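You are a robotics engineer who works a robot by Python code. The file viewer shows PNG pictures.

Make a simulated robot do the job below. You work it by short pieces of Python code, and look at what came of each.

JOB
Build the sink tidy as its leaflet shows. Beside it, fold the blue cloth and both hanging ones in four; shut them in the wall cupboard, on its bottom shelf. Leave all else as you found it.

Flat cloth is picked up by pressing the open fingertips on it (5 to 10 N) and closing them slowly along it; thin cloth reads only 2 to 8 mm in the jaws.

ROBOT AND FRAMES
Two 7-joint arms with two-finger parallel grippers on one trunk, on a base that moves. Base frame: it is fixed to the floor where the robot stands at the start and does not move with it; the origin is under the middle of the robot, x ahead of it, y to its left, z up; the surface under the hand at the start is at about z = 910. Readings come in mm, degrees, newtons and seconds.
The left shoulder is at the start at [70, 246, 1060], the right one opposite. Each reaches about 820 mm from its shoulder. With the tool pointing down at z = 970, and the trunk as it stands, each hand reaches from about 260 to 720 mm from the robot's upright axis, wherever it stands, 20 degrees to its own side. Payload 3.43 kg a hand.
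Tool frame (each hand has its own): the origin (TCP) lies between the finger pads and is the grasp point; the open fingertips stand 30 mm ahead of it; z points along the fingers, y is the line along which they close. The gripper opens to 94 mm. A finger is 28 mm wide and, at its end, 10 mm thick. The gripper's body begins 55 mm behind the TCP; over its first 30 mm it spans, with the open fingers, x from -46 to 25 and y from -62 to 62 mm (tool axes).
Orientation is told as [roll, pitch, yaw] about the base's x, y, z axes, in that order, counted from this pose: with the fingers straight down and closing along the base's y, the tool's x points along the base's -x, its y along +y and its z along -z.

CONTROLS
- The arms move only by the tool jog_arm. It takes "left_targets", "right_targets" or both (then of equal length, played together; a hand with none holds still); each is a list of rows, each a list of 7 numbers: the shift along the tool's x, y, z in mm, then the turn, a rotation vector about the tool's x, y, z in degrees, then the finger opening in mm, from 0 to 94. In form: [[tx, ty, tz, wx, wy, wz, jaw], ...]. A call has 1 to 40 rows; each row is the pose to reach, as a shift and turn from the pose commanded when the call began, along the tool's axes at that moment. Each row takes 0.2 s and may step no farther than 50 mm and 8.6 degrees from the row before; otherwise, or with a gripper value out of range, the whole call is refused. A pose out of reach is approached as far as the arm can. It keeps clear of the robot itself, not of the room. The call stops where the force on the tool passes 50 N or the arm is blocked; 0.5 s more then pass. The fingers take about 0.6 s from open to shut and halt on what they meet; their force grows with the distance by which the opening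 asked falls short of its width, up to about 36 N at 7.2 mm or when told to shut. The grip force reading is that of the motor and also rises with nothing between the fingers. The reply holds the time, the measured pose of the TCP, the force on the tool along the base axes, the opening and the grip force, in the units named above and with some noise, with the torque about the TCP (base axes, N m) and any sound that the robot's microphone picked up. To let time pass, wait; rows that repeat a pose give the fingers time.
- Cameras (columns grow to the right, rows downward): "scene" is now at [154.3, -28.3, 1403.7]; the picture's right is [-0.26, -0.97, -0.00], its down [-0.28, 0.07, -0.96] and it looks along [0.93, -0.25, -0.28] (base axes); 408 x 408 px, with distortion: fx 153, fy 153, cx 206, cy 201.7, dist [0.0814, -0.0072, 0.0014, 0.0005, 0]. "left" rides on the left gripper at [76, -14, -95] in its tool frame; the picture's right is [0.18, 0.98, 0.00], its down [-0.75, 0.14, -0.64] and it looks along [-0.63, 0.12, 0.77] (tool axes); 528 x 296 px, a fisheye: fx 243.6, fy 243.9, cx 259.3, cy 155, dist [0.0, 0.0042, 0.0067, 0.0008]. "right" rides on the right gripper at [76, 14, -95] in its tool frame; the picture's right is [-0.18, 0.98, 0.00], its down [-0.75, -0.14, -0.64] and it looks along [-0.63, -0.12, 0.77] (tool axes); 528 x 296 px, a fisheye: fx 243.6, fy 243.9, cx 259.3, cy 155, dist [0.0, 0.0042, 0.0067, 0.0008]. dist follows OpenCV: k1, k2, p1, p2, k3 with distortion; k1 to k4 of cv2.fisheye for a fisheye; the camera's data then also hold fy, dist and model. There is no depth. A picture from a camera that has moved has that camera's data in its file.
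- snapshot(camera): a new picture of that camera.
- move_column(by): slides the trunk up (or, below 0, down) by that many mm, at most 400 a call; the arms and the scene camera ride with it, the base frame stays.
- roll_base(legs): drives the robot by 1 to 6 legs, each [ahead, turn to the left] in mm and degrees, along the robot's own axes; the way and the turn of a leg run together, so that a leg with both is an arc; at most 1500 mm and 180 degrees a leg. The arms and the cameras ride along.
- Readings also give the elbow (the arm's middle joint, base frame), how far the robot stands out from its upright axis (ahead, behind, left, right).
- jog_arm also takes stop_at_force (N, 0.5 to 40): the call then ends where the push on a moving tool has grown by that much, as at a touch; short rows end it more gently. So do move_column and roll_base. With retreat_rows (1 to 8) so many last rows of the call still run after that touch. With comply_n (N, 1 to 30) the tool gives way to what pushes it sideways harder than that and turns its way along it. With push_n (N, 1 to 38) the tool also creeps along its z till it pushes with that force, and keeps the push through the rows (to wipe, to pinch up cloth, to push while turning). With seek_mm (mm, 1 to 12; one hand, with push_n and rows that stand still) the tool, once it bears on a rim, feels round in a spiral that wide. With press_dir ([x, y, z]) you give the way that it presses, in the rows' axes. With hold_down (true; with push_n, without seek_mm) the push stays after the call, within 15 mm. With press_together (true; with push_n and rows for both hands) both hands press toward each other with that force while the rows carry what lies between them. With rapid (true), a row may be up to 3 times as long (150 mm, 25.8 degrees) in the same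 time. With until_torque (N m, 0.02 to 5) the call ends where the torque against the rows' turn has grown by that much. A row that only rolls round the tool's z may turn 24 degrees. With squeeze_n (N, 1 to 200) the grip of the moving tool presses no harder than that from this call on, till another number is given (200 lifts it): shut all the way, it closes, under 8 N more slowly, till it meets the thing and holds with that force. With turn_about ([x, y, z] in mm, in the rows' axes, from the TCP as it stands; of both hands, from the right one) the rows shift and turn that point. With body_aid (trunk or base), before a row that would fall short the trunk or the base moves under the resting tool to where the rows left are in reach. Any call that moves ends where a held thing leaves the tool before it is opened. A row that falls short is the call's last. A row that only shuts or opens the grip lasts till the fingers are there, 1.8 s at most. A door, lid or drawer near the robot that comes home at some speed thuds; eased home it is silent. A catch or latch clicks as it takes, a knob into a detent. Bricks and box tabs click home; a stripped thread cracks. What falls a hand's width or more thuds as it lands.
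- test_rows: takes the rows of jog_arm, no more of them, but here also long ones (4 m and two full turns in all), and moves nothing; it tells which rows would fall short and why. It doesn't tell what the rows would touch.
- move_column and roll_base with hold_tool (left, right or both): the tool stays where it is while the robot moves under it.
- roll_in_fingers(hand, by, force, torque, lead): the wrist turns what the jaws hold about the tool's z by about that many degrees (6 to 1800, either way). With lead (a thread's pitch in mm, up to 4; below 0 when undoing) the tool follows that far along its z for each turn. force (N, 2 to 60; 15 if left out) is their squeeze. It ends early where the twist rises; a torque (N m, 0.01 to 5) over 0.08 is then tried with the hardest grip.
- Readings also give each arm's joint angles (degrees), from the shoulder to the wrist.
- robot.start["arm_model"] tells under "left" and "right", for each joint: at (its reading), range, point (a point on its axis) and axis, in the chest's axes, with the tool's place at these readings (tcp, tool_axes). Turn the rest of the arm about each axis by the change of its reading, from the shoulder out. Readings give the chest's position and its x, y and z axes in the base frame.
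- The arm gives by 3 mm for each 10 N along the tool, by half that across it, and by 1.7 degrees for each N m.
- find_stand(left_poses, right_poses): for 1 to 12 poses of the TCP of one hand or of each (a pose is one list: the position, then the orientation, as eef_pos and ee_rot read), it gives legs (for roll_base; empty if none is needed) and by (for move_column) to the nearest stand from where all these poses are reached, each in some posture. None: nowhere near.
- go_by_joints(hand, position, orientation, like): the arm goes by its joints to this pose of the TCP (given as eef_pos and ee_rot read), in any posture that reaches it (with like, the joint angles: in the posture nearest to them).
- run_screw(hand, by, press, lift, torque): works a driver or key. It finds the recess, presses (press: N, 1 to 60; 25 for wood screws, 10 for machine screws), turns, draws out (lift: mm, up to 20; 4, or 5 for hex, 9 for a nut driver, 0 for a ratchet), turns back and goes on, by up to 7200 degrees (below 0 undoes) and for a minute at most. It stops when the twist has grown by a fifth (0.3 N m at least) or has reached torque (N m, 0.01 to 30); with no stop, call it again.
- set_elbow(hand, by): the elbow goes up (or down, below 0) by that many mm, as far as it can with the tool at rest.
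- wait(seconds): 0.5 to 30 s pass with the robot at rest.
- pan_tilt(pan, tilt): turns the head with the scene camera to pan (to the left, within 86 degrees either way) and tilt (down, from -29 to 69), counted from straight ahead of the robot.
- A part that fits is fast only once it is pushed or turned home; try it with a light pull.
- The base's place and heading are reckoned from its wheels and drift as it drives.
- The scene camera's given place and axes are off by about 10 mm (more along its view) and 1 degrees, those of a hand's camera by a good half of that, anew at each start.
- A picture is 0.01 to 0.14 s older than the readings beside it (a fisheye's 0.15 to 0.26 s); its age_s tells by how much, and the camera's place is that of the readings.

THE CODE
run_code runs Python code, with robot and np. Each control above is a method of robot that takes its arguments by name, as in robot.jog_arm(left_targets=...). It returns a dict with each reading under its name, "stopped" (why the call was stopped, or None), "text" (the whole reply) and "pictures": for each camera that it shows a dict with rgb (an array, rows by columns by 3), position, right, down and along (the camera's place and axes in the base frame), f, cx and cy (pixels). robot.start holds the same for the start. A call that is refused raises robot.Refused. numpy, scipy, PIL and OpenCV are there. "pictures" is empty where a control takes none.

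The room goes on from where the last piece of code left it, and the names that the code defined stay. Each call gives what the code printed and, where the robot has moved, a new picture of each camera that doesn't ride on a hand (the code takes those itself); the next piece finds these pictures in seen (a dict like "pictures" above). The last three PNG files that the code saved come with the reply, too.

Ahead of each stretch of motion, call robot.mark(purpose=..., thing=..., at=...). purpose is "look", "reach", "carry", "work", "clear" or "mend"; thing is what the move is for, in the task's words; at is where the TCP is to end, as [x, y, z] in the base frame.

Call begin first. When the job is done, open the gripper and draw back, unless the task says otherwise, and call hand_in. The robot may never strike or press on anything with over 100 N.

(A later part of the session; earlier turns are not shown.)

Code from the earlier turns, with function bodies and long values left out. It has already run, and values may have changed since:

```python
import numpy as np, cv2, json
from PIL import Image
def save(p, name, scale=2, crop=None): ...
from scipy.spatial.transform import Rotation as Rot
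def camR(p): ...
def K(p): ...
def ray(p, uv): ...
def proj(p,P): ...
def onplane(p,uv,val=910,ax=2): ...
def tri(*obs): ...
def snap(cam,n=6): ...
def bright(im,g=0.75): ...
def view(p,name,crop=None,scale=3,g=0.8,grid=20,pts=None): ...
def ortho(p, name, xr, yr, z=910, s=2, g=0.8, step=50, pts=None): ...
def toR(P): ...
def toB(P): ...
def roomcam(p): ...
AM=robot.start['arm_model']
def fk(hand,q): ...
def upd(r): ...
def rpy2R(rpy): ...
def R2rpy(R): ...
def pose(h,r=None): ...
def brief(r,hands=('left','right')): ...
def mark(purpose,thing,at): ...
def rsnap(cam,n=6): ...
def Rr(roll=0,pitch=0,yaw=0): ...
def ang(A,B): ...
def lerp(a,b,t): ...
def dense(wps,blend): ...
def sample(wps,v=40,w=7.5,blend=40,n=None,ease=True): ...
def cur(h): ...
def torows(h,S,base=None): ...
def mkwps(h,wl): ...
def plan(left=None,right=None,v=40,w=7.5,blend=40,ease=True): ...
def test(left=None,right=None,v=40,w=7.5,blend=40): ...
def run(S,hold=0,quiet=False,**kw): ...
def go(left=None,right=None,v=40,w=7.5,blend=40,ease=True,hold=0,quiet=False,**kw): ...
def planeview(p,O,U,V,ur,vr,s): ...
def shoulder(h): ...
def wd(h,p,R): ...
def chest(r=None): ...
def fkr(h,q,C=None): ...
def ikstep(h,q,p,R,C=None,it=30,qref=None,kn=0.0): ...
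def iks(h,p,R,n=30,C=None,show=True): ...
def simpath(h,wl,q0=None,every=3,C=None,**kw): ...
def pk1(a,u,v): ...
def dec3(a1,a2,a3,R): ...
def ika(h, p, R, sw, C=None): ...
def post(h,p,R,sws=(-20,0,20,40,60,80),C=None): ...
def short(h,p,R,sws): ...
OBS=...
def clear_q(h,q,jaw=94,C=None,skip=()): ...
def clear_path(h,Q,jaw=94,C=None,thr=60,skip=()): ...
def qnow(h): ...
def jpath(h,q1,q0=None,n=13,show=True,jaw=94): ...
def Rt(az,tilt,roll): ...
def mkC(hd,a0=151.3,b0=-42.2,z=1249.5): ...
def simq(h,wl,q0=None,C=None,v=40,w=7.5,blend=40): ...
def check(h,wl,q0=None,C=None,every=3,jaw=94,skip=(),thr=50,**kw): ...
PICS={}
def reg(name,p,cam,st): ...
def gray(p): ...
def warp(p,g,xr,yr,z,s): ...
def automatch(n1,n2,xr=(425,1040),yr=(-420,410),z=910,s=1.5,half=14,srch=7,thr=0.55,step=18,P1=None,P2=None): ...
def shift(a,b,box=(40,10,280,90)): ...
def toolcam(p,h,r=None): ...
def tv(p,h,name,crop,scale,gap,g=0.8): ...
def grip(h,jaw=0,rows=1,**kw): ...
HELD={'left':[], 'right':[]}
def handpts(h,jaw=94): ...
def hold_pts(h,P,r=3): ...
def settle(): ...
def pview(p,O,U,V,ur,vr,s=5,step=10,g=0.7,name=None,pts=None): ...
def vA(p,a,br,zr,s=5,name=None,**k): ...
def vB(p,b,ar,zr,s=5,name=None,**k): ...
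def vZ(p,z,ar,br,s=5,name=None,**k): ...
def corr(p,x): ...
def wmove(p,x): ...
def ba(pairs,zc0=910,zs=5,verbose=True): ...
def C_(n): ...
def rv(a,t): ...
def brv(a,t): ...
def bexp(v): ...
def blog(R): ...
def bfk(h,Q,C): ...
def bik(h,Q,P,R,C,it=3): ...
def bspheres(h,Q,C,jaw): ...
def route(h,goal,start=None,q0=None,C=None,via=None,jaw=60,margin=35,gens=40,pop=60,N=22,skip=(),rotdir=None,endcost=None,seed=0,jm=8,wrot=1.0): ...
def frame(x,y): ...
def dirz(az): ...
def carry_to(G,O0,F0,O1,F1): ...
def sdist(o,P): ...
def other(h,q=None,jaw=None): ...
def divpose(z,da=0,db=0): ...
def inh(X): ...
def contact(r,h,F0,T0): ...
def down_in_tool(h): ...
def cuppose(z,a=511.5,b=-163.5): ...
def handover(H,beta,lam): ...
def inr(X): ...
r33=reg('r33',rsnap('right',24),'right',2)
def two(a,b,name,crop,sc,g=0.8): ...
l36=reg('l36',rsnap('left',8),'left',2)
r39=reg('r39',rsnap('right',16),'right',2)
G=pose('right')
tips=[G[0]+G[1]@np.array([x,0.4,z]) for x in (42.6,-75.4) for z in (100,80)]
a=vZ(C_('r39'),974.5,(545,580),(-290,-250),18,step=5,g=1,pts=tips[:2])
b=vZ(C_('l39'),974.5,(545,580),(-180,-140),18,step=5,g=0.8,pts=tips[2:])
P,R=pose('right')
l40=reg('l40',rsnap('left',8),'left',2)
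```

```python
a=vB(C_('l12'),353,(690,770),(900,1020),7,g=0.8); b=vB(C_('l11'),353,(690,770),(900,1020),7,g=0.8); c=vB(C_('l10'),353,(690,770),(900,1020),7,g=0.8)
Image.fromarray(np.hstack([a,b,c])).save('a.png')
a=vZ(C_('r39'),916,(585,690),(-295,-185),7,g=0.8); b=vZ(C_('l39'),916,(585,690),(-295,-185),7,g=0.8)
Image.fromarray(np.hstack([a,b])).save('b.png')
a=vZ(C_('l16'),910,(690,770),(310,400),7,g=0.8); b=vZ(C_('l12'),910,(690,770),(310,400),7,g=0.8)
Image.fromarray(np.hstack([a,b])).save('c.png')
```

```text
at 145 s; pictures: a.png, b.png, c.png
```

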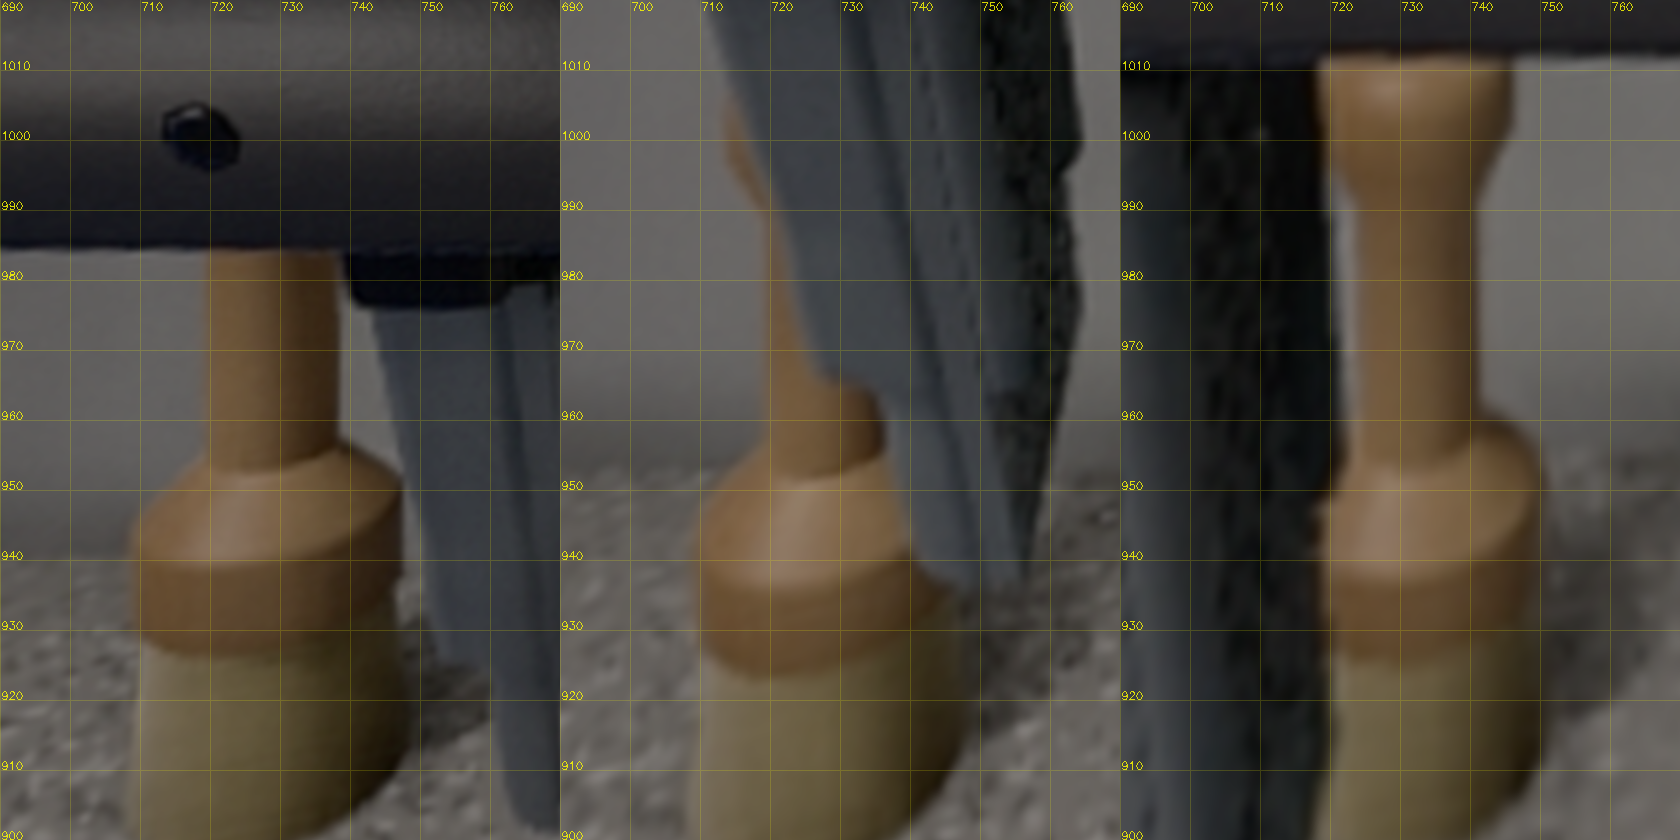

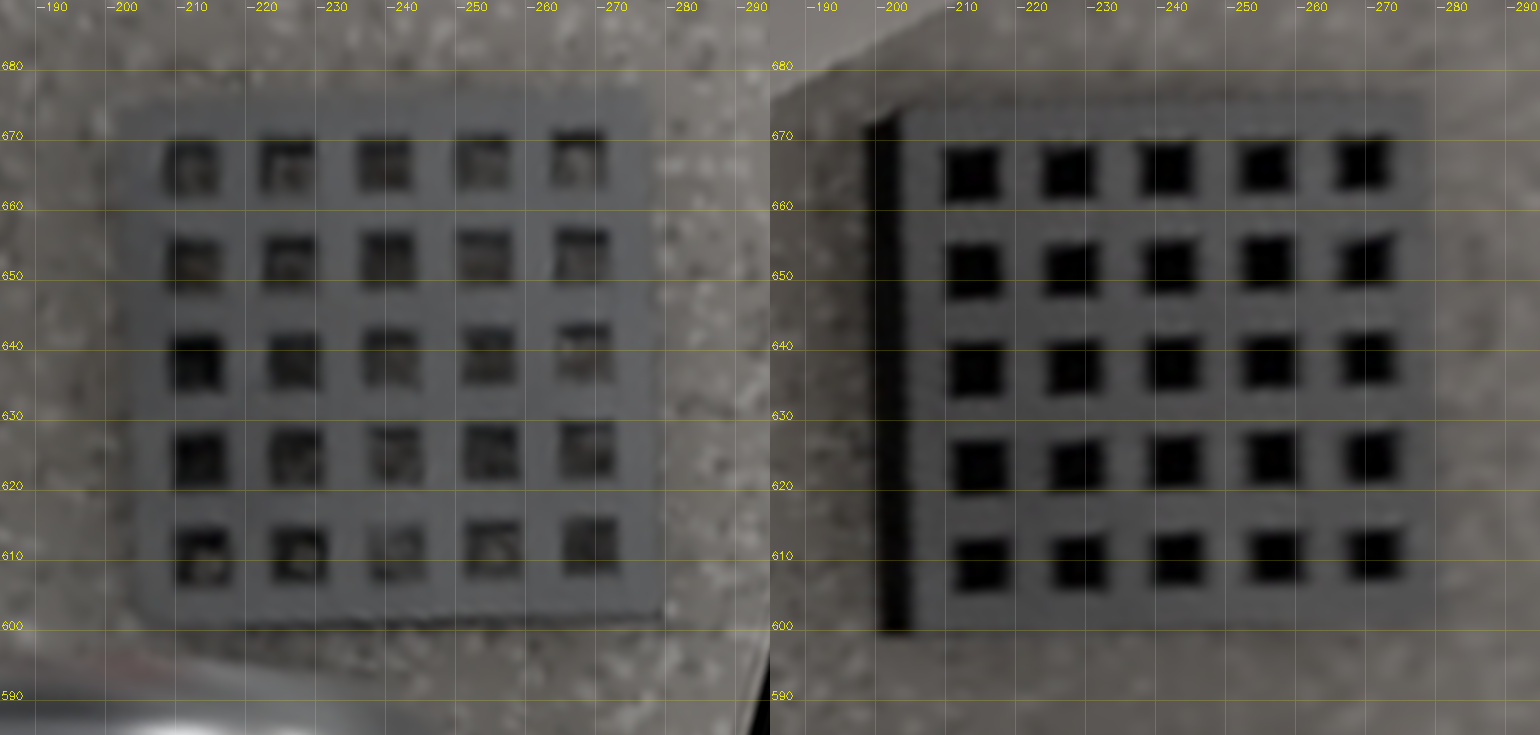

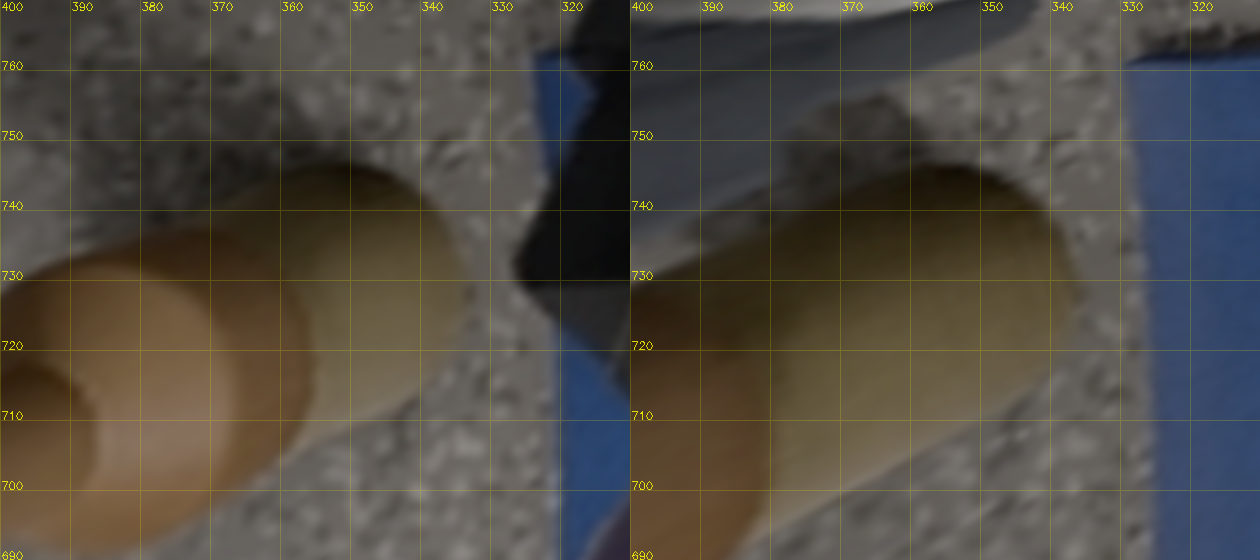

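```python
print(AM['left']['range'],AM['right']['range'])
s41=rsnap('scene'); l41=reg('l41',rsnap('left'),'left',41); r41=reg('r41',rsnap('right'),'right',41)
view(s41,'a.png',scale=2.5); view(l41,'b.png',scale=2); view(r41,'c.png',scale=2)
print(list(PICS.keys()))
```

```text
[[-66.0, 170.0], [-23.0, 147.0], [-147.0, 147.0], [2.0, 144.0], [-164.0, 164.0], [-164.0, 164.0], [-172.0, 172.0]] [[-66.0, 170.0], [-23.0, 147.0], [-147.0, 147.0], [2.0, 144.0], [-164.0, 164.0], [-164.0, 164.0], [-172.0, 172.0]]
['l7', 'r7', 'l8', 'r8', 'l9', 'l10', 'l11', 'l6', 'l5', 'l0', 'r0', 's7', 's8', 's6', 'l13', 'r13', 's13', 'l12', 'l14', 'r14', 's14', 'l15', 'r15', 's15', 'l16', 'l17', 'l18', 'l19', 'r19', 's19', 'l20', 'r20', 's20', 'l21', 'l22', 'l23', 'l24', 'l25', 's25', 'l26', 'l27', 'l28', 's28', 'l29', 'l30', 'l31', 'l32', 'r32', 'l33', 'r33', 'l34', 'r34', 'r35', 'l35', 'r36', 'l36', 'r37', 'l37', 'r38', 'l38', 'l39', 'r39', 'r40', 'l40', 'l41', 'r41']
at 145 s; pictures: a.png, b.png, c.png
```

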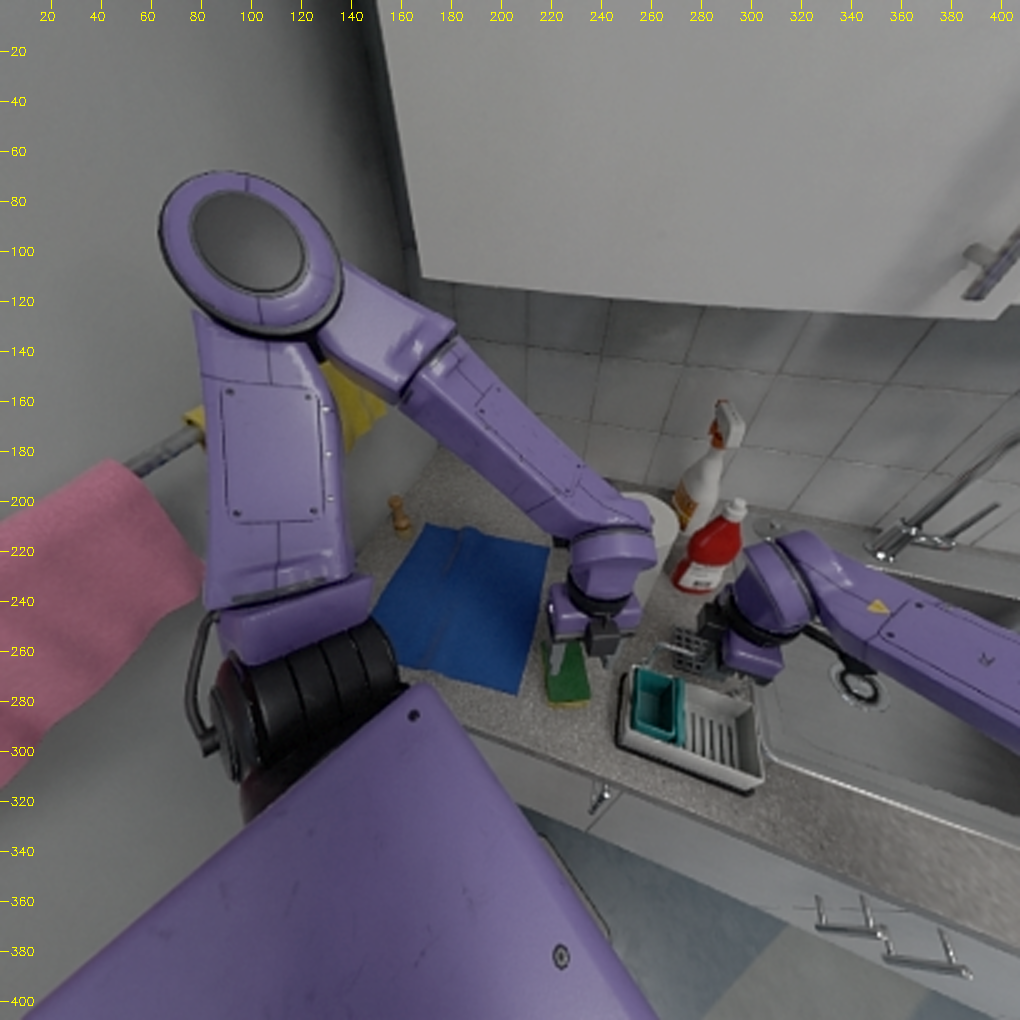

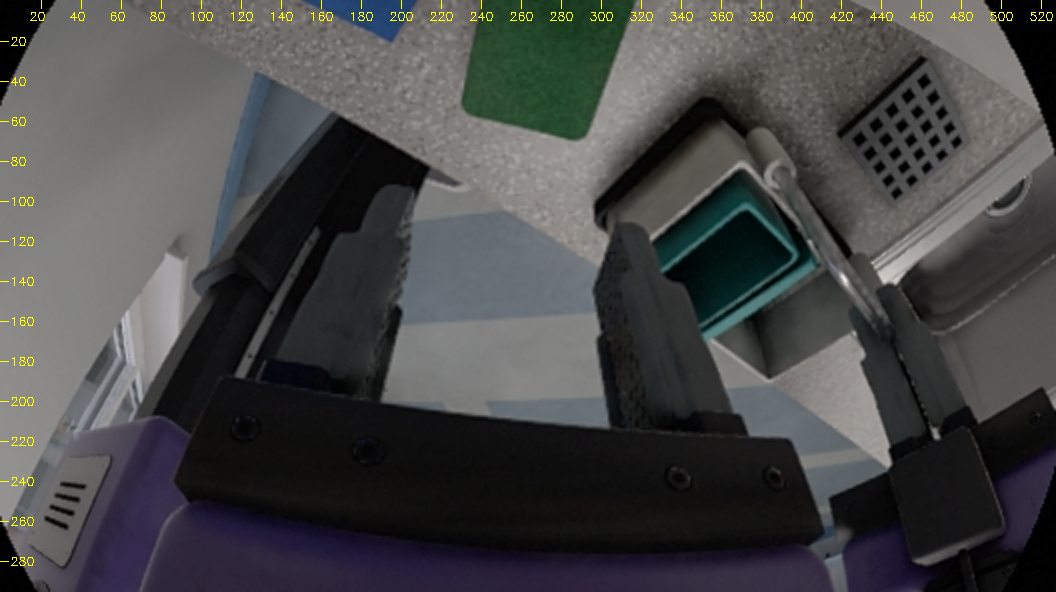

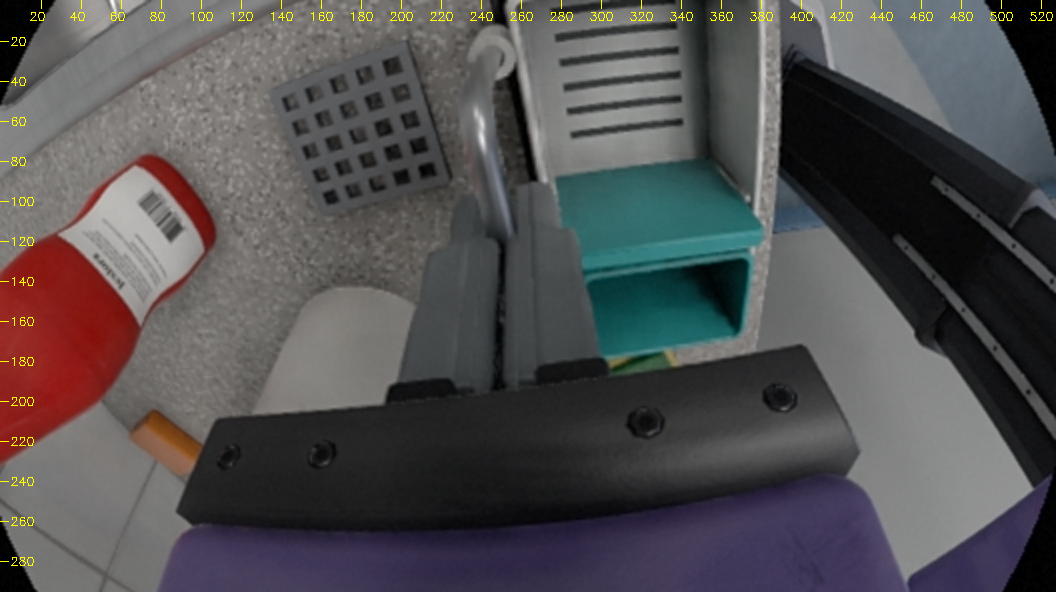

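```python
HELD['right']=[]; HELD['left']=[]
OBS.pop('otherarm',None)
OBS['trail']=('box',[557,-278,900],[568,-146,1042])
OBS['brush']=('cyl',[729,353],18,1015)
Rb=Rt(50,48,180); knob=np.array([729,353,1005.])
pb=knob-14*Rb[:,2]; pre=pb-75*Rb[:,2]+np.array([0,0,-15])
print(pb,pre,wd('left',pb,Rb),wd('left',pre,Rb))
post('left',pb,Rb)
WL=route('left',(pre,Rb,56),gens=60,jm=12,wrot=2,margin=32)
qe=check('left',WL+[(pb,Rb,56)],blend=15,jaw=56,thr=70)
Rg=Rt(91.3,60,180); pg=np.array([638.5,-287,937.1])
C2=(chest()[0]-[0,0,110],chest()[1])
post('right',pg,Rg,C=C2)
post('right',pg+[0,-20,150],Rg)
```

```text
[ 722.3  345.  1014.4] [ 686.5  302.3 1049.6] 329.6744189978075 275.4412564539977
  sw -20 elb [ 550.  114. 1443.] [139, 14, -44, 128, -143, -31, 22]
  sw 0 elb [ 527.  202. 1458.] [153, 28, -42, 128, -128, -42, -1] | [153, 28, -42, 128, 30, 42, 157]
  sw 20 elb [ 493.  286. 1443.] [169, 41, -45, 128, -122, -56, -16] | [169, 41, -45, 128, 29, 56, 134] | [-11, 139, 135, 128, -122, -56, -16] | [-11, 139, 135, 128, 29, 56, 134]
  sw 40 elb [ 454.  356. 1400.] [10, 126, 126, 128, -119, -70, -27] | [10, 126, 126, 128, 23, 70, 115]
  sw 60 elb [ 413.  405. 1334.] [42, 118, 105, 128, -119, -83, -37] | [42, 118, 105, 128, 13, 83, 96]
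  sw 80 elb [ 377.  426. 1252.] [84, 118, 74, 128, -122, -95, -46] | [84, 118, 74, 128, 1, 95, 76]
route cost 9.2
  2 [ 565.   11. 1042.] [158, 35, 12, 136, 108, 62, 92] elb [ 517.  216. 1462.] 
  5 [ 632.   93. 1011.] [154, 29, -1, 130, 98, 59, 97] elb [ 524.  190. 1464.] 
  8 [ 677.  161. 1013.] [153, 19, -12, 132, 81, 51, 122] elb [ 516.  150. 1476.] 
  11 [ 703.  263. 1025.] [154, 19, -29, 133, 55, 44, 143] elb [ 513.  158. 1478.] 
  14 [ 716.  338. 1020.] [155, 27, -42, 130, 31, 44, 154] elb [ 518.  204. 1465.] 
  15 [ 722.  345. 1014.] [154, 29, -42, 128, 30, 44, 154] elb [ 524.  210. 1458.] 
  clear: {'leftwall': (18, 'finger', 15), 'counter': (61, 'finger', 6), 'yellow': (0, 'cam', 13), 'roll': (31, 'grip', 2), 'brush': (10, 'finger', 14), 'gsponge': (51, 'finger', 3), 'tidy': (67, 'finger', 0)}
  sw -20 elb [ 370. -333. 1189.] [107, -22, -14, 51, 112, -115, 87] | [107, -22, -14, 51, -144, 115, -169]
  sw 0 elb [ 361. -368. 1195.] [108, -13, 4, 51, 89, -105, 85] | [108, -13, 4, 51, -157, 105, -161]
  sw 20 elb [ 349. -403. 1189.] [105, -4, 22, 51, 66, -97, 87]
  sw 40 elb [ 337. -433. 1170.] [101, 4, 39, 51, 44, -92, 92]
  sw 60 elb [ 325. -454. 1142.] [94, 10, 58, 51, 24, -91, 100] | [94, 10, 58, 51, 150, 91, -134]
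  sw 80 elb [ 315. -465. 1108.] [85, 13, 78, 51, 4, -93, 109] | [85, 13, 78, 51, 129, 93, -127]
  sw -20 elb [ 364. -341. 1318.] [111, -20, -14, 51, 114, -120, 92] | [111, -20, -14, 51, -148, 120, -170]
  sw 0 elb [ 354. -376. 1324.] [111, -11, 4, 51, 90, -110, 90] | [111, -11, 4, 51, -161, 110, -161]
  sw 20 elb [ 341. -410. 1318.] [109, -2, 22, 51, 68, -102, 92]
  sw 40 elb [ 329. -440. 1299.] [105, 6, 40, 51, 46, -97, 97]
  sw 60 elb [ 319. -462. 1271.] [98, 12, 59, 51, 26, -96, 104] | [98, 12, 59, 51, 148, 96, -133]
  sw 80 elb [ 311. -473. 1236.] [89, 15, 79, 51, 7, -98, 113] | [89, 15, 79, 51, 127, 98, -127]
at 145 s; pictures: none, as the robot has not moved
```

```python
cupc=np.array([511,-163,1022.])
for lean in (35,42):
  for az in (45,60):
    R=Rt(az,lean,180); p=knob-14*R[:,2]; print('pick',lean,az,round(wd('left',p,R))); post('left',p,R,sws=(0,))
    for q in ika('left',p,R,0):
        if q[5]>0: print('     ',{k:(round(v[0]),v[1]) for k,v in clear_q('left',q,50,None,()).items() if v[0]<50})
  for az in (10,-10,-30,-90,-110):
    R=Rt(az,lean,180); p=cupc-14*R[:,2]; print('place',lean,az,round(wd('left',p,R))); post('left',p,R,sws=(0,))
```

```text
pick 35 45 346
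  sw 0 elb [ 507.  211. 1472.] [158, 27, -48, 124, -127, -19, -24] | [158, 27, -48, 124, 43, 19, 146]
      {'leftwall': (19, 'finger'), 'yellow': (2, 'cam'), 'brush': (7, 'finger')}
pick 35 60 362
  sw 0 elb [ 518.  200. 1467.] [155, 26, -43, 121, -93, -26, -37] | [155, 26, -43, 121, 73, 26, 130]
      {'leftwall': (24, 'finger'), 'yellow': (2, 'cam'), 'brush': (7, 'finger')}
place 35 10 332
  sw 0 elb [ 367.  -28. 1485.] [160, -22, 45, 127, -49, -48, -24] | [160, -22, 45, 127, 106, 48, 131]
place 35 -10 293
  sw 0 elb [ 367.  -11. 1496.] [162, -19, 45, 136, -74, -37, -24] | [162, -19, 45, 136, 87, 37, 137]
place 35 -30 260
  sw 0 elb [ 376.    6. 1504.] [163, -15, 40, 143, -109, -30, -16] | [163, -15, 40, 143, 56, 30, 148]
place 35 -90 261
  sw 0 elb [ 431.   38. 1504.] [158, -6, 15, 142, 123, -30, 32] | [158, -6, 15, 142, -72, 30, -163]
place 35 -110 294
  sw 0 elb [ 450.   37. 1496.] [155, -5, 10, 136, 93, -38, 43] | [155, -5, 10, 136, -106, 38, -156]
pick 42 45 332
  sw 0 elb [ 514.  209. 1467.] [156, 27, -46, 127, -136, -31, -7] | [156, 27, -46, 127, 28, 31, 157]
      {'leftwall': (19, 'finger'), 'yellow': (4, 'cam'), 'brush': (7, 'finger')}
pick 42 60 351
  sw 0 elb [ 526.  195. 1461.] [153, 26, -41, 123, -105, -35, -18] | [153, 26, -41, 123, 57, 35, 144]
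      {'leftwall': (23, 'finger'), 'yellow': (4, 'cam'), 'brush': (7, 'finger')}
place 42 10 335
  sw 0 -
place 42 -10 290
  sw 0 elb [ 360.  -24. 1489.] [161, -22, 48, 136, -79, -46, -11] | [161, -22, 48, 136, 77, 46, 145]
place 42 -30 251
  sw 0 -
place 42 -90 251
  sw 0 -
place 42 -110 291
  sw 0 elb [ 465.   37. 1488.] [152, -4, 7, 136, 102, -46, 35] | [152, -4, 7, 136, -102, 46, -169]
at 145 s; pictures: none, as the robot has not moved
```

```python
print([l for l in handpts('left',50) if 'cam' in l[-1]])
Rb=Rt(55,38,180); pb=knob-12*Rb[:,2]; pre=pb-62*dirz(55)+[0,0,4]
print(pb,pre,wd('left',pb,Rb),wd('left',pre,Rb))
WL=route('left',(pre,Rb,52),gens=60,jm=12,wrot=2,margin=38)
qe=check('left',WL,blend=15,jaw=56,thr=70)
# right: open, lift, go to above the grid's pre-grasp
p0,R0=cur('right'); pl=p0+[0,0,48]
Rg=Rt(91.3,60,180); gpre=np.array([630,-325,1085.])
ql=simq('right',[(p0,R0,28),(pl,R0,28)])[1][-1]
for rd in (None,'long'):
    WR=route('right',(gpre,Rg,88),q0=ql,start=(pl,R0),gens=70,jm=12,wrot=2,margin=32,rotdir=rd)
    check('right',WR,q0=ql,blend=15,jaw=60,thr=70) if False else None
    S,Q,E=simq('right',[(pl,R0,28)]+WR,blend=15); print(rd,len(S),np.round(Q[-1]),max(E)); clear_path('right',Q,60,thr=70)
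    globals()['WR_'+str(rd)]=WR
```

```text
[(80, -14, -108, 27, 'cam')]
[ 724.8  346.9 1014.5] [ 689.2  296.2 1018.5] 351.46774592671426 303.8122707325691
route cost 8.1
  2 [ 561.   17. 1034.] [158, 36, 10, 136, 108, 61, 91] elb [ 521.  221. 1457.] 
  5 [626. 106. 996.] [154, 32, -5, 130, 99, 57, 95] elb [ 530.  204. 1455.] 
  8 [671. 185. 996.] [154, 24, -18, 132, 79, 46, 124] elb [ 521.  176. 1470.] 
  11 [ 689.  285. 1014.] [159, 24, -36, 133, 56, 38, 141] elb [ 504.  196. 1478.] 
  12 [ 689.  296. 1018.] [160, 25, -38, 133, 53, 38, 143] elb [ 499.  201. 1481.] 
  clear: {'counter': (46, 'finger', 6), 'yellow': (14, 'cam', 12), 'roll': (36, 'grip', 2), 'brush': (34, 'finger', 12), 'gsponge': (42, 'finger', 3), 'tidy': (67, 'finger', 0)}
route cost 88.1
None 34 [ 90.  -8.   9.  14. 155. 157. 169.] 0.34563464181895553
  clear: {'roll': (52, 'grip', 0), 'tap': (55, 'wrist', 30), 'tidy': (41, 'finger', 0), 'trail': (23, 'finger', 0)}
route cost 11.5
long 28 [  81.   18.   95.   52.  110.  104. -125.] 0.0006549770018204483
  clear: {'roll': (52, 'grip', 0), 'tidy': (41, 'finger', 0), 'trail': (23, 'finger', 0)}
at 145 s; pictures: none, as the robot has not moved
```

```python
WR=WR_long
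for w_ in WR[::4]: print(np.round(w_[0]),np.round(R2rpy(w_[1])),round(w_[2]))
WR=[(p,R,28+(88-28)*min(1,max(0,(i-3)/14))) for i,(p,R,j) in enumerate(WR)]
mark('clear','rail',pl)
r=grip('right',28)
mark('reach','brush',pre)
t=test(left=WL,right=[(pl,R0,28)]+WR,blend=15)
```

```text
[ 567. -235. 1097.] [-2. -0. 97.] 6
[ 583. -266. 1113.] [-12.  -1. 126.] 28
[ 605. -295. 1106.] [-25.   6. 155.] 50
[ 622. -315. 1092.] [ -32.   20. -179.] 72
[ 627. -321. 1087.] [ -33.   37. -155.] 88
[ 628. -323. 1087.] [ -22.   53. -124.] 88
t 144.9 stopped: None
  right p [ 564.2 -227.9 1043.1] rpy [-0.2  0.1 89.4] F [-0.4  0.1  0.3] T [-0.01, -0.05, 0.01] gap 27.4 gf 0.0 elb [ 321.6 -445.8 1315. ] q [105.   9.  72.  91.  79.  89. 112.]
  >> right joints allow a turn about the tool's z of: [60.0, -280.0]
  base [146.8 -40.1] hd -30.3 chest z 1248.2
28 rows: right hand would fall short: row 28 (row 28: the arm is stretched; short by 2.0 mm and 121.0 degrees; another posture of the arm reaches the last pose; with body_aid the robot looks for a place from which the rows are in reach)
at 145 s; pictures: scene
```

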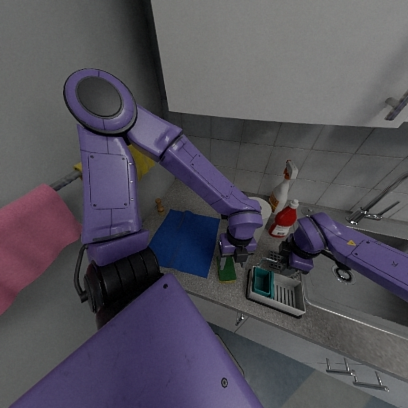

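```python
p0,R0=cur('right')
S=plan(left=WL,right=[(pl,R0,28)]+WR,blend=15)
rows=np.array(torows('right',S['right'])); print(np.round(rows[-5:],1)); print(np.linalg.norm(rows[-5:,3:6],axis=1))
```

```text
[[  94.4  -65.1  -43.5   76.4   -6.8 -141.    88. ]
 [  95.   -65.6  -43.    81.2   -5.5 -146.4   88. ]
 [  95.7  -66.2  -42.3   86.1   -3.8 -151.8   88. ]
 [  96.3  -66.7  -41.7   89.5   -2.4 -155.5   88. ]
 [  96.5  -66.9  -41.5  -89.4    1.7  154.5   88. ]]
[160.5 167.5 174.5 179.4 178.5]
at 145 s; pictures: none, as the robot has not moved
```

```python
def torows(h,S,base=None):
    p0,R0_=base or cur(h); out=[]; prev=np.zeros(3)
    for p,R,j in S:
        w=Rot.from_matrix(R0_.T@R).as_rotvec(); n=np.linalg.norm(w)
        if n>1e-6:
            w2=w-2*np.pi*w/n
            if np.linalg.norm(w2-prev)<np.linalg.norm(w-prev): w=w2
        prev=w; out.append([float(x) for x in np.r_[R0_.T@(p-p0),np.degrees(w),np.clip(j,0,94)]])
    return out
pl=p0+[0,0,48]
t=test(left=WL,right=[(pl,R0,28)]+WR,blend=15)
if 'short' not in t['text']:
    r=go(left=WL,right=[(pl,R0,28)]+WR,blend=15); settle()
    l42=reg('l42',rsnap('left'),'left',42); r42=reg('r42',rsnap('right'),'right',42)
    view(C_('l42'),'a.png',scale=2,pts=[knob,[729,353,910],[729,353,1015]]); view(C_('r42'),'b.png',scale=2)
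```

```text
28 rows: every row is in reach
t 151.1 stopped: None
  left p [ 689.2  295.9 1018.1] rpy [   0.    38.1 -125.1] F [-0.   0.2 -0.3] T [0.0, -0.01, -0.04] gap 53.6 gf 0.0 elb [ 497.9  207.8 1480. ] q [161.  26. -38. 134.  53.  39. 142.]
  right p [ 630.  -324.8 1084.9] rpy [ -0.1  60.3 -88.5] F [-2.6  3.6 -1.4] T [-0.03, -0.16, -0.2] gap 87.6 gf 0.0 elb [ 300.2 -480.9 1206. ] q [  81.   18.   95.   52.  109.  105. -125.]
  >> left joints allow a turn about the tool's z of: [340.0, -40.0]
  >> right joints allow a turn about the tool's z of: [310.0, -40.0]
  base [146.8 -40.1] hd -30.3 chest z 1248.7
at 152 s; pictures: scene, a.png, b.png
```

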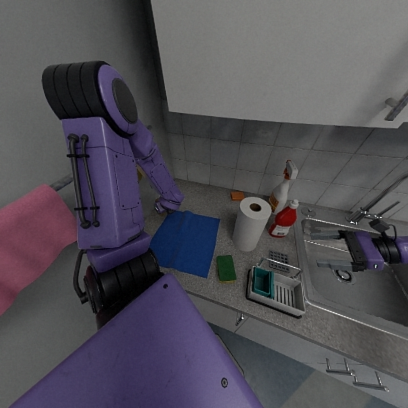

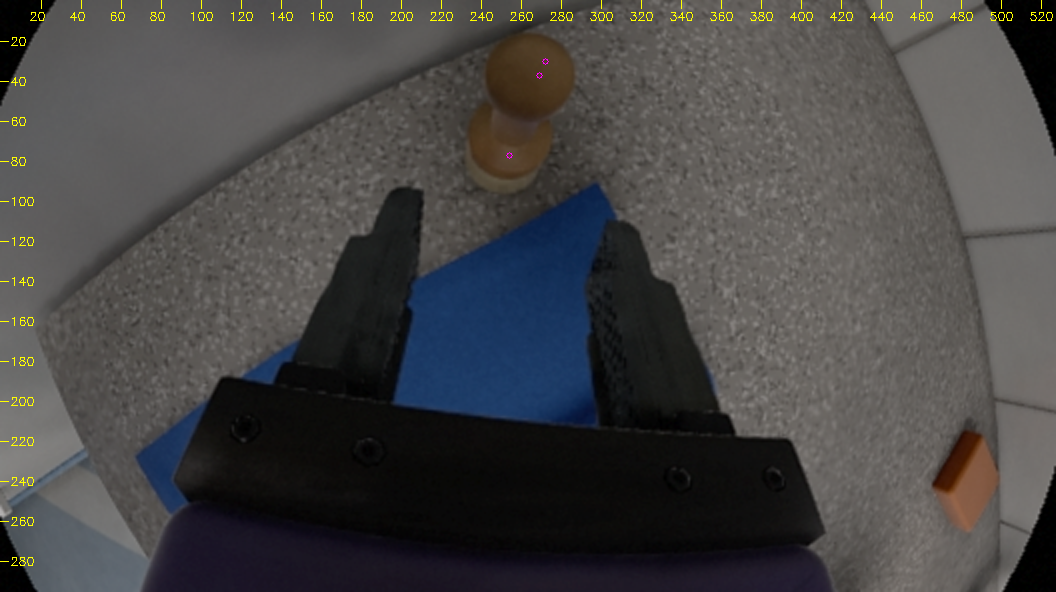

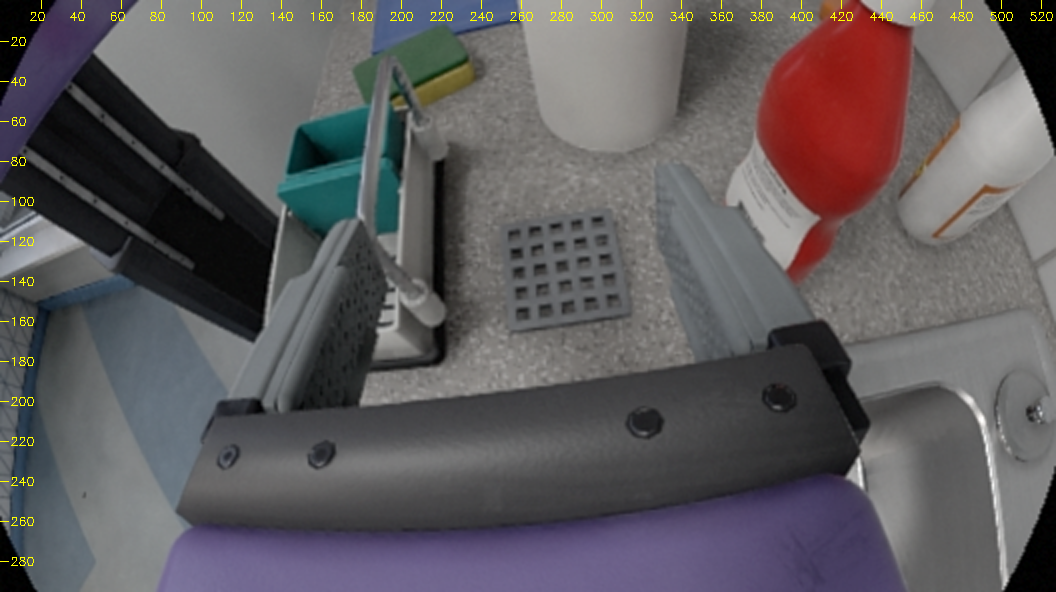

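```python
p=C_('l42')
view(p,'a.png',crop=(215,5,315,110),scale=9,g=0.6,grid=10)
vZ(p,910,(660,800),(290,430),s=6,name='b.png',g=0.6)
print(p['position'])
for z in (995,1000,1005): print(z,onplane(p,[[264.3,37.5]],z))
print(onplane(p,[[150,82],[250,32],[60,135]],910))
```

```text
[ 680.3  305.6 1141.6]
995 [[729.4 357.5 995. ]]
1000 [[ 727.7  355.7 1000. ]]
1005 [[ 726.1  354.  1005. ]]
[[635.1 397.5 910. ]
 [747.4 399.3 910. ]
 [512.4 404.1 910. ]]
at 152 s; pictures: a.png, b.png
```

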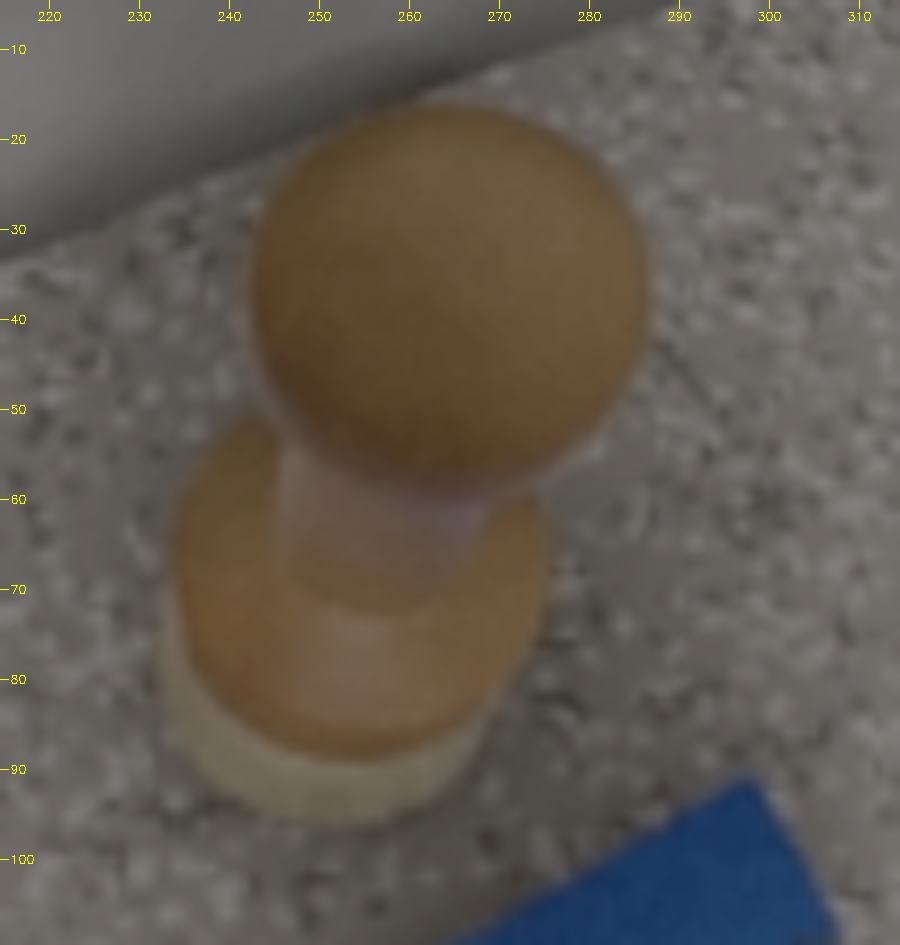

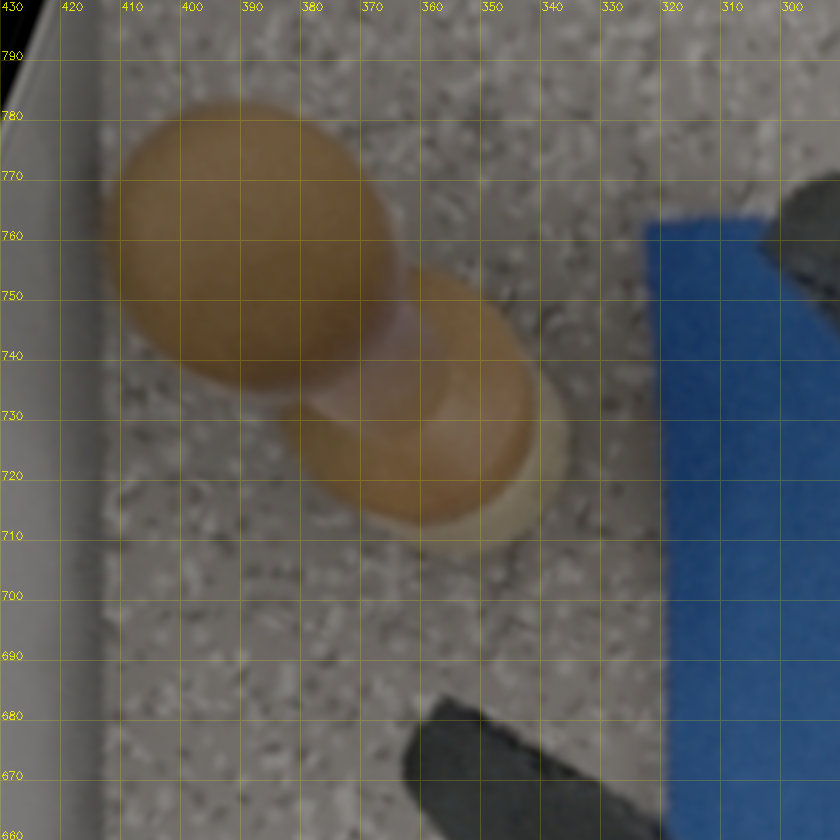

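```python
knob=np.array([726.3,354.1,1004.]); pb=knob-11*Rb[:,2]
mark('reach','brush',pb)
r=go(left=[(pb,Rb,50)],v=30,quiet=True)
r=grip('left',0,squeeze_n=28); settle()
l43=reg('l43',rsnap('left'),'left',43); view(C_('l43'),'a.png',scale=2,pts=[knob])
```

```text
t 154.2 stopped: None
  left p [ 722.5  348.9 1012.6] rpy [  -0.1   37.8 -125. ] F [-0.2  0.7  0.1] T [-0.08, -0.0, -0.07] gap 26.5 gf 25.3 elb [ 510.3  224.1 1464. ] q [159.  30. -44. 123.  55.  32. 137.]
  >> left joints allow a turn about the tool's z of: [360.0, -40.0]
  base [146.8 -40.1] hd -30.3 chest z 1248.5
at 155 s; pictures: scene, a.png
```

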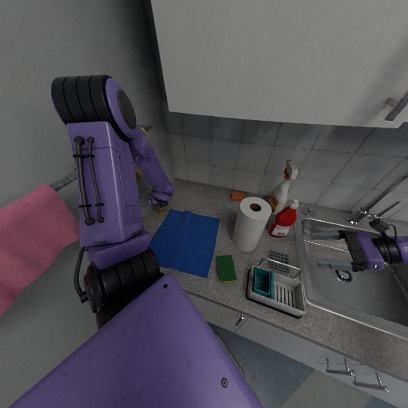

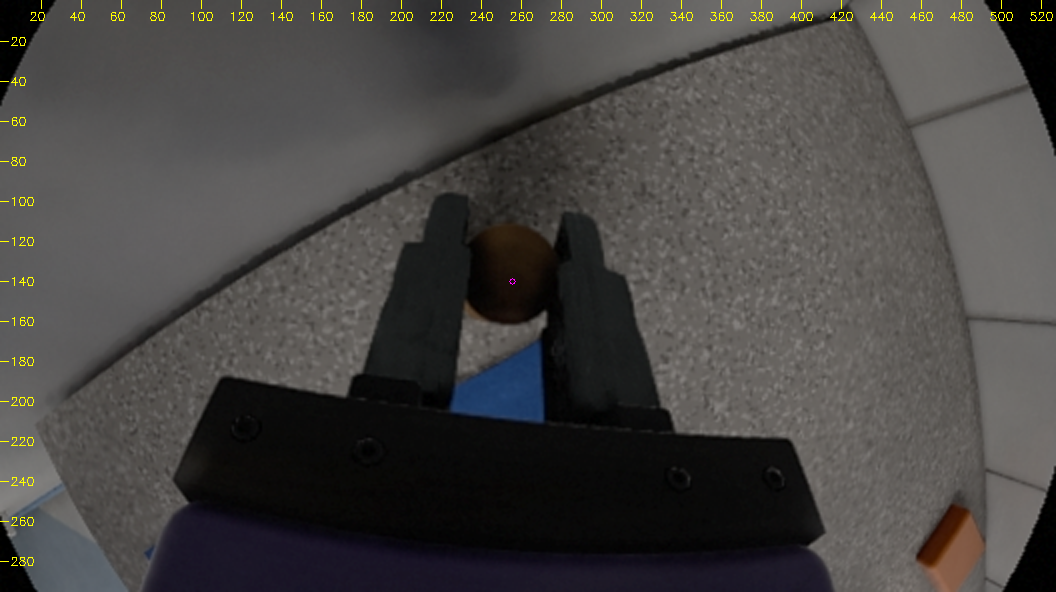

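```python
OBS.pop('brush',None)
G=pose('left'); kin=G[1].T@(knob-G[0]); upin=G[1].T@np.array([0,0,1.])
hold_pts('left',[knob+[0,0,-75],knob+[0,0,-55]],r=20)
other('right')
def brushpose(az,kn):
    R=rv(np.array([0,0,1.]),np.radians(az-55))@G[1]; return np.array(kn,float)-R@kin,R
p1=G[0]+[-14,-22,17]
q1=simq('left',[(p1,G[1],0)])[1][-1]
for az in (-10,-100):
    pa,Ra=brushpose(az,[511,-163,1102]); pe,_=brushpose(az,[511,-163,1021])
    print(az,wd('left',pa,Ra),wd('left',pe,Ra))
    W=route('left',(pa,Ra,0),q0=q1,start=(p1,G[1]),gens=80,jm=10,wrot=2,margin=30,jaw=27)
    check('left',[(p1,G[1],0)]+W,blend=15,jaw=27,thr=60); globals()['WB%d'%abs(az)]=W
```

```text
-10 285.0755727424674 292.9254168153905
route cost 10.3
  2 [ 703.  260. 1045.] [159, 17, -31, 133, 68, 41, 134] elb [ 492.  164. 1493.] 
  5 [ 675.  147. 1062.] [157, 8, -8, 135, 84, 56, 129] elb [ 477.  104. 1501.] 
  8 [ 609.   51. 1066.] [156, 1, 15, 136, 96, 68, 130] elb [ 460.   62. 1501.] 
  11 [ 534.  -37. 1084.] [157, -4, 36, 133, 106, 79, 127] elb [ 434.   38. 1503.] 
  14 [ 502. -121. 1120.] [160, -5, 50, 126, 106, 83, 112] elb [ 414.   38. 1510.] 
  17 [ 502. -153. 1121.] [161, -1, 52, 131, 97, 71, 110] elb [ 417.   58. 1516.] 
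  20 [ 505. -162. 1111.] [162, 1, 51, 137, 86, 59, 116] elb [ 419.   71. 1519.] 
  clear: {'leftwall': (40, 'finger', 0), 'counter': (12, 'held', 0), 'yellow': (-6, 'cam', 0), 'roll': (28, 'grip', 8), 'gsponge': (31, 'held', 10), 'tidy': (14, 'held', 20), 'trail': (26, 'held', 20)}
-100 266.6510144128464 275.02723706830284
route cost 16.0
  2 [ 701.  263. 1049.] [159, 15, -33, 132, 76, 35, 122] elb [ 486.  154. 1497.] 
  5 [ 674.  155. 1069.] [160, 6, -12, 134, 96, 50, 96] elb [ 463.  107. 1508.] 
  8 [ 633.   76. 1073.] [161, 5, 5, 135, 103, 59, 77] elb [ 452.   94. 1512.] 
  11 [ 596.    7. 1082.] [162, 9, 17, 135, 108, 63, 60] elb [ 452.  110. 1514.] 
  14 [ 566.  -54. 1094.] [161, 15, 27, 133, 112, 64, 43] elb [ 467.  134. 1508.] 
  17 [ 543. -105. 1106.] [158, 23, 34, 132, 114, 60, 29] elb [ 493.  159. 1493.] 
  20 [ 526. -140. 1113.] [154, 31, 39, 133, 113, 52, 17] elb [ 519.  187. 1469.] 
  23 [ 517. -156. 1115.] [151, 41, 39, 137, 109, 41, 5] elb [ 539.  223. 1438.] 
  26 [ 513. -157. 1111.] [148, 51, 36, 141, 103, 31, -8] elb [ 550.  259. 1403.] 
  27 [ 512. -157. 1111.] [148, 52, 35, 141, 103, 30, -10] elb [ 551.  263. 1399.] 
  clear: {'leftwall': (40, 'finger', 0), 'counter': (12, 'held', 0), 'yellow': (-5, 'cam', 0), 'pink': (50, 'upper', 27), 'rail': (44, 'upper', 27), 'roll': (28, 'grip', 9), 'gsponge': (58, 'held', 12), 'tidy': (14, 'held', 27), 'trail': (26, 'held', 27)}
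at 155 s; pictures: none, as the robot has not moved
```

```python
p1=G[0]+[-14,-24,11]
W=[(p1,G[1],0)]+WB10[1:]
pa,Ra=brushpose(-10,[511,-163,1102])
mark('carry','brush',pa)
t=test(left=W,blend=15)
if 'short' not in t['text']:
    r=go(left=W,blend=15); settle()
    l44=reg('l44',rsnap('left'),'left',44); r44=reg('r44',rsnap('right'),'right',44)
    P_,R_=pose('left'); k=P_+R_@kin; u=R_@upin; print(k,u)
    view(C_('l44'),'a.png',scale=2,pts=[k,k-94*u,[511,-163,990]]); view(C_('r44'),'b.png',scale=2,pts=[k,k-94*u,[511,-163,990]])
```

```text
21 rows: every row is in reach
t 159.4 stopped: None
  left p [ 503.6 -161.9 1110.5] rpy [ -0.1  37.9 170.1] F [ 0.5  2.1 -0.4] T [-0.27, 0.09, -0.22] gap 26.5 gf 25.5 elb [ 468.4   78.9 1501. ] q [154.   8.  54. 137.  75.  71. 114.]
  >> left joints allow a turn about the tool's z of: [280.0, -60.0]
  base [146.8 -40.1] hd -30.3 chest z 1248.3
[ 509.5 -163.3 1101.3] [-0.  0.  1.]
at 160 s; pictures: scene, a.png, b.png
```

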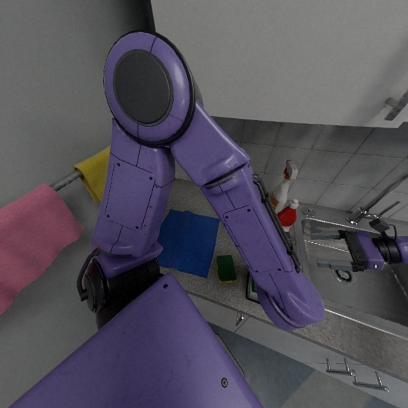

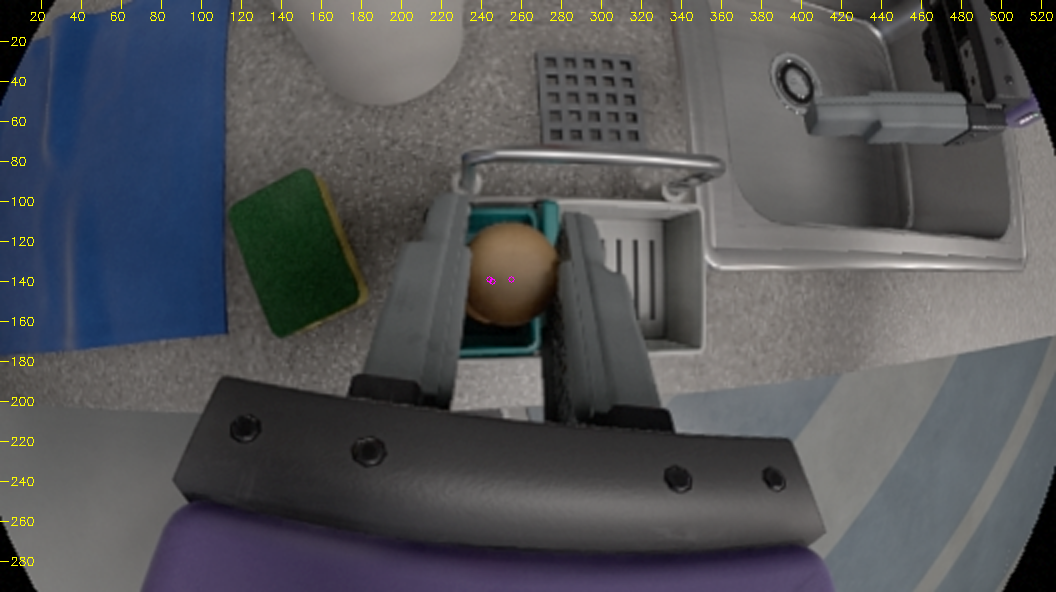

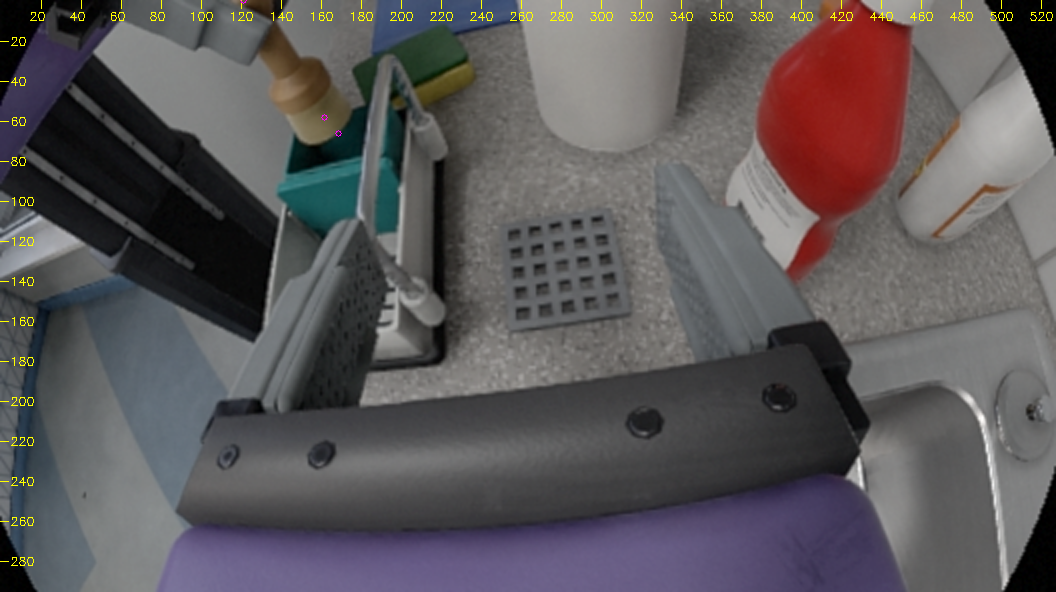

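```python
p=C_('l44')
vZ(p,990,(455,575),(-215,-110),s=8,name='a.png',g=0.6)
b0=k-94*u
circ=[b0+19*dirz(a) for a in range(0,360,30)]
view(C_('r44'),'b.png',crop=(110,0,230,120),scale=8,pts=circ+[[511+sa*36.5,-163+sb*24,990] for sa in (-1,1) for sb in (-1,1)],grid=10)
pe,_=brushpose(-10,[511,-163,1019]); test(left=[(pe,Ra,0)])
```

```text
4 rows: every row is in reach
at 160 s; pictures: scene, a.png, b.png
```

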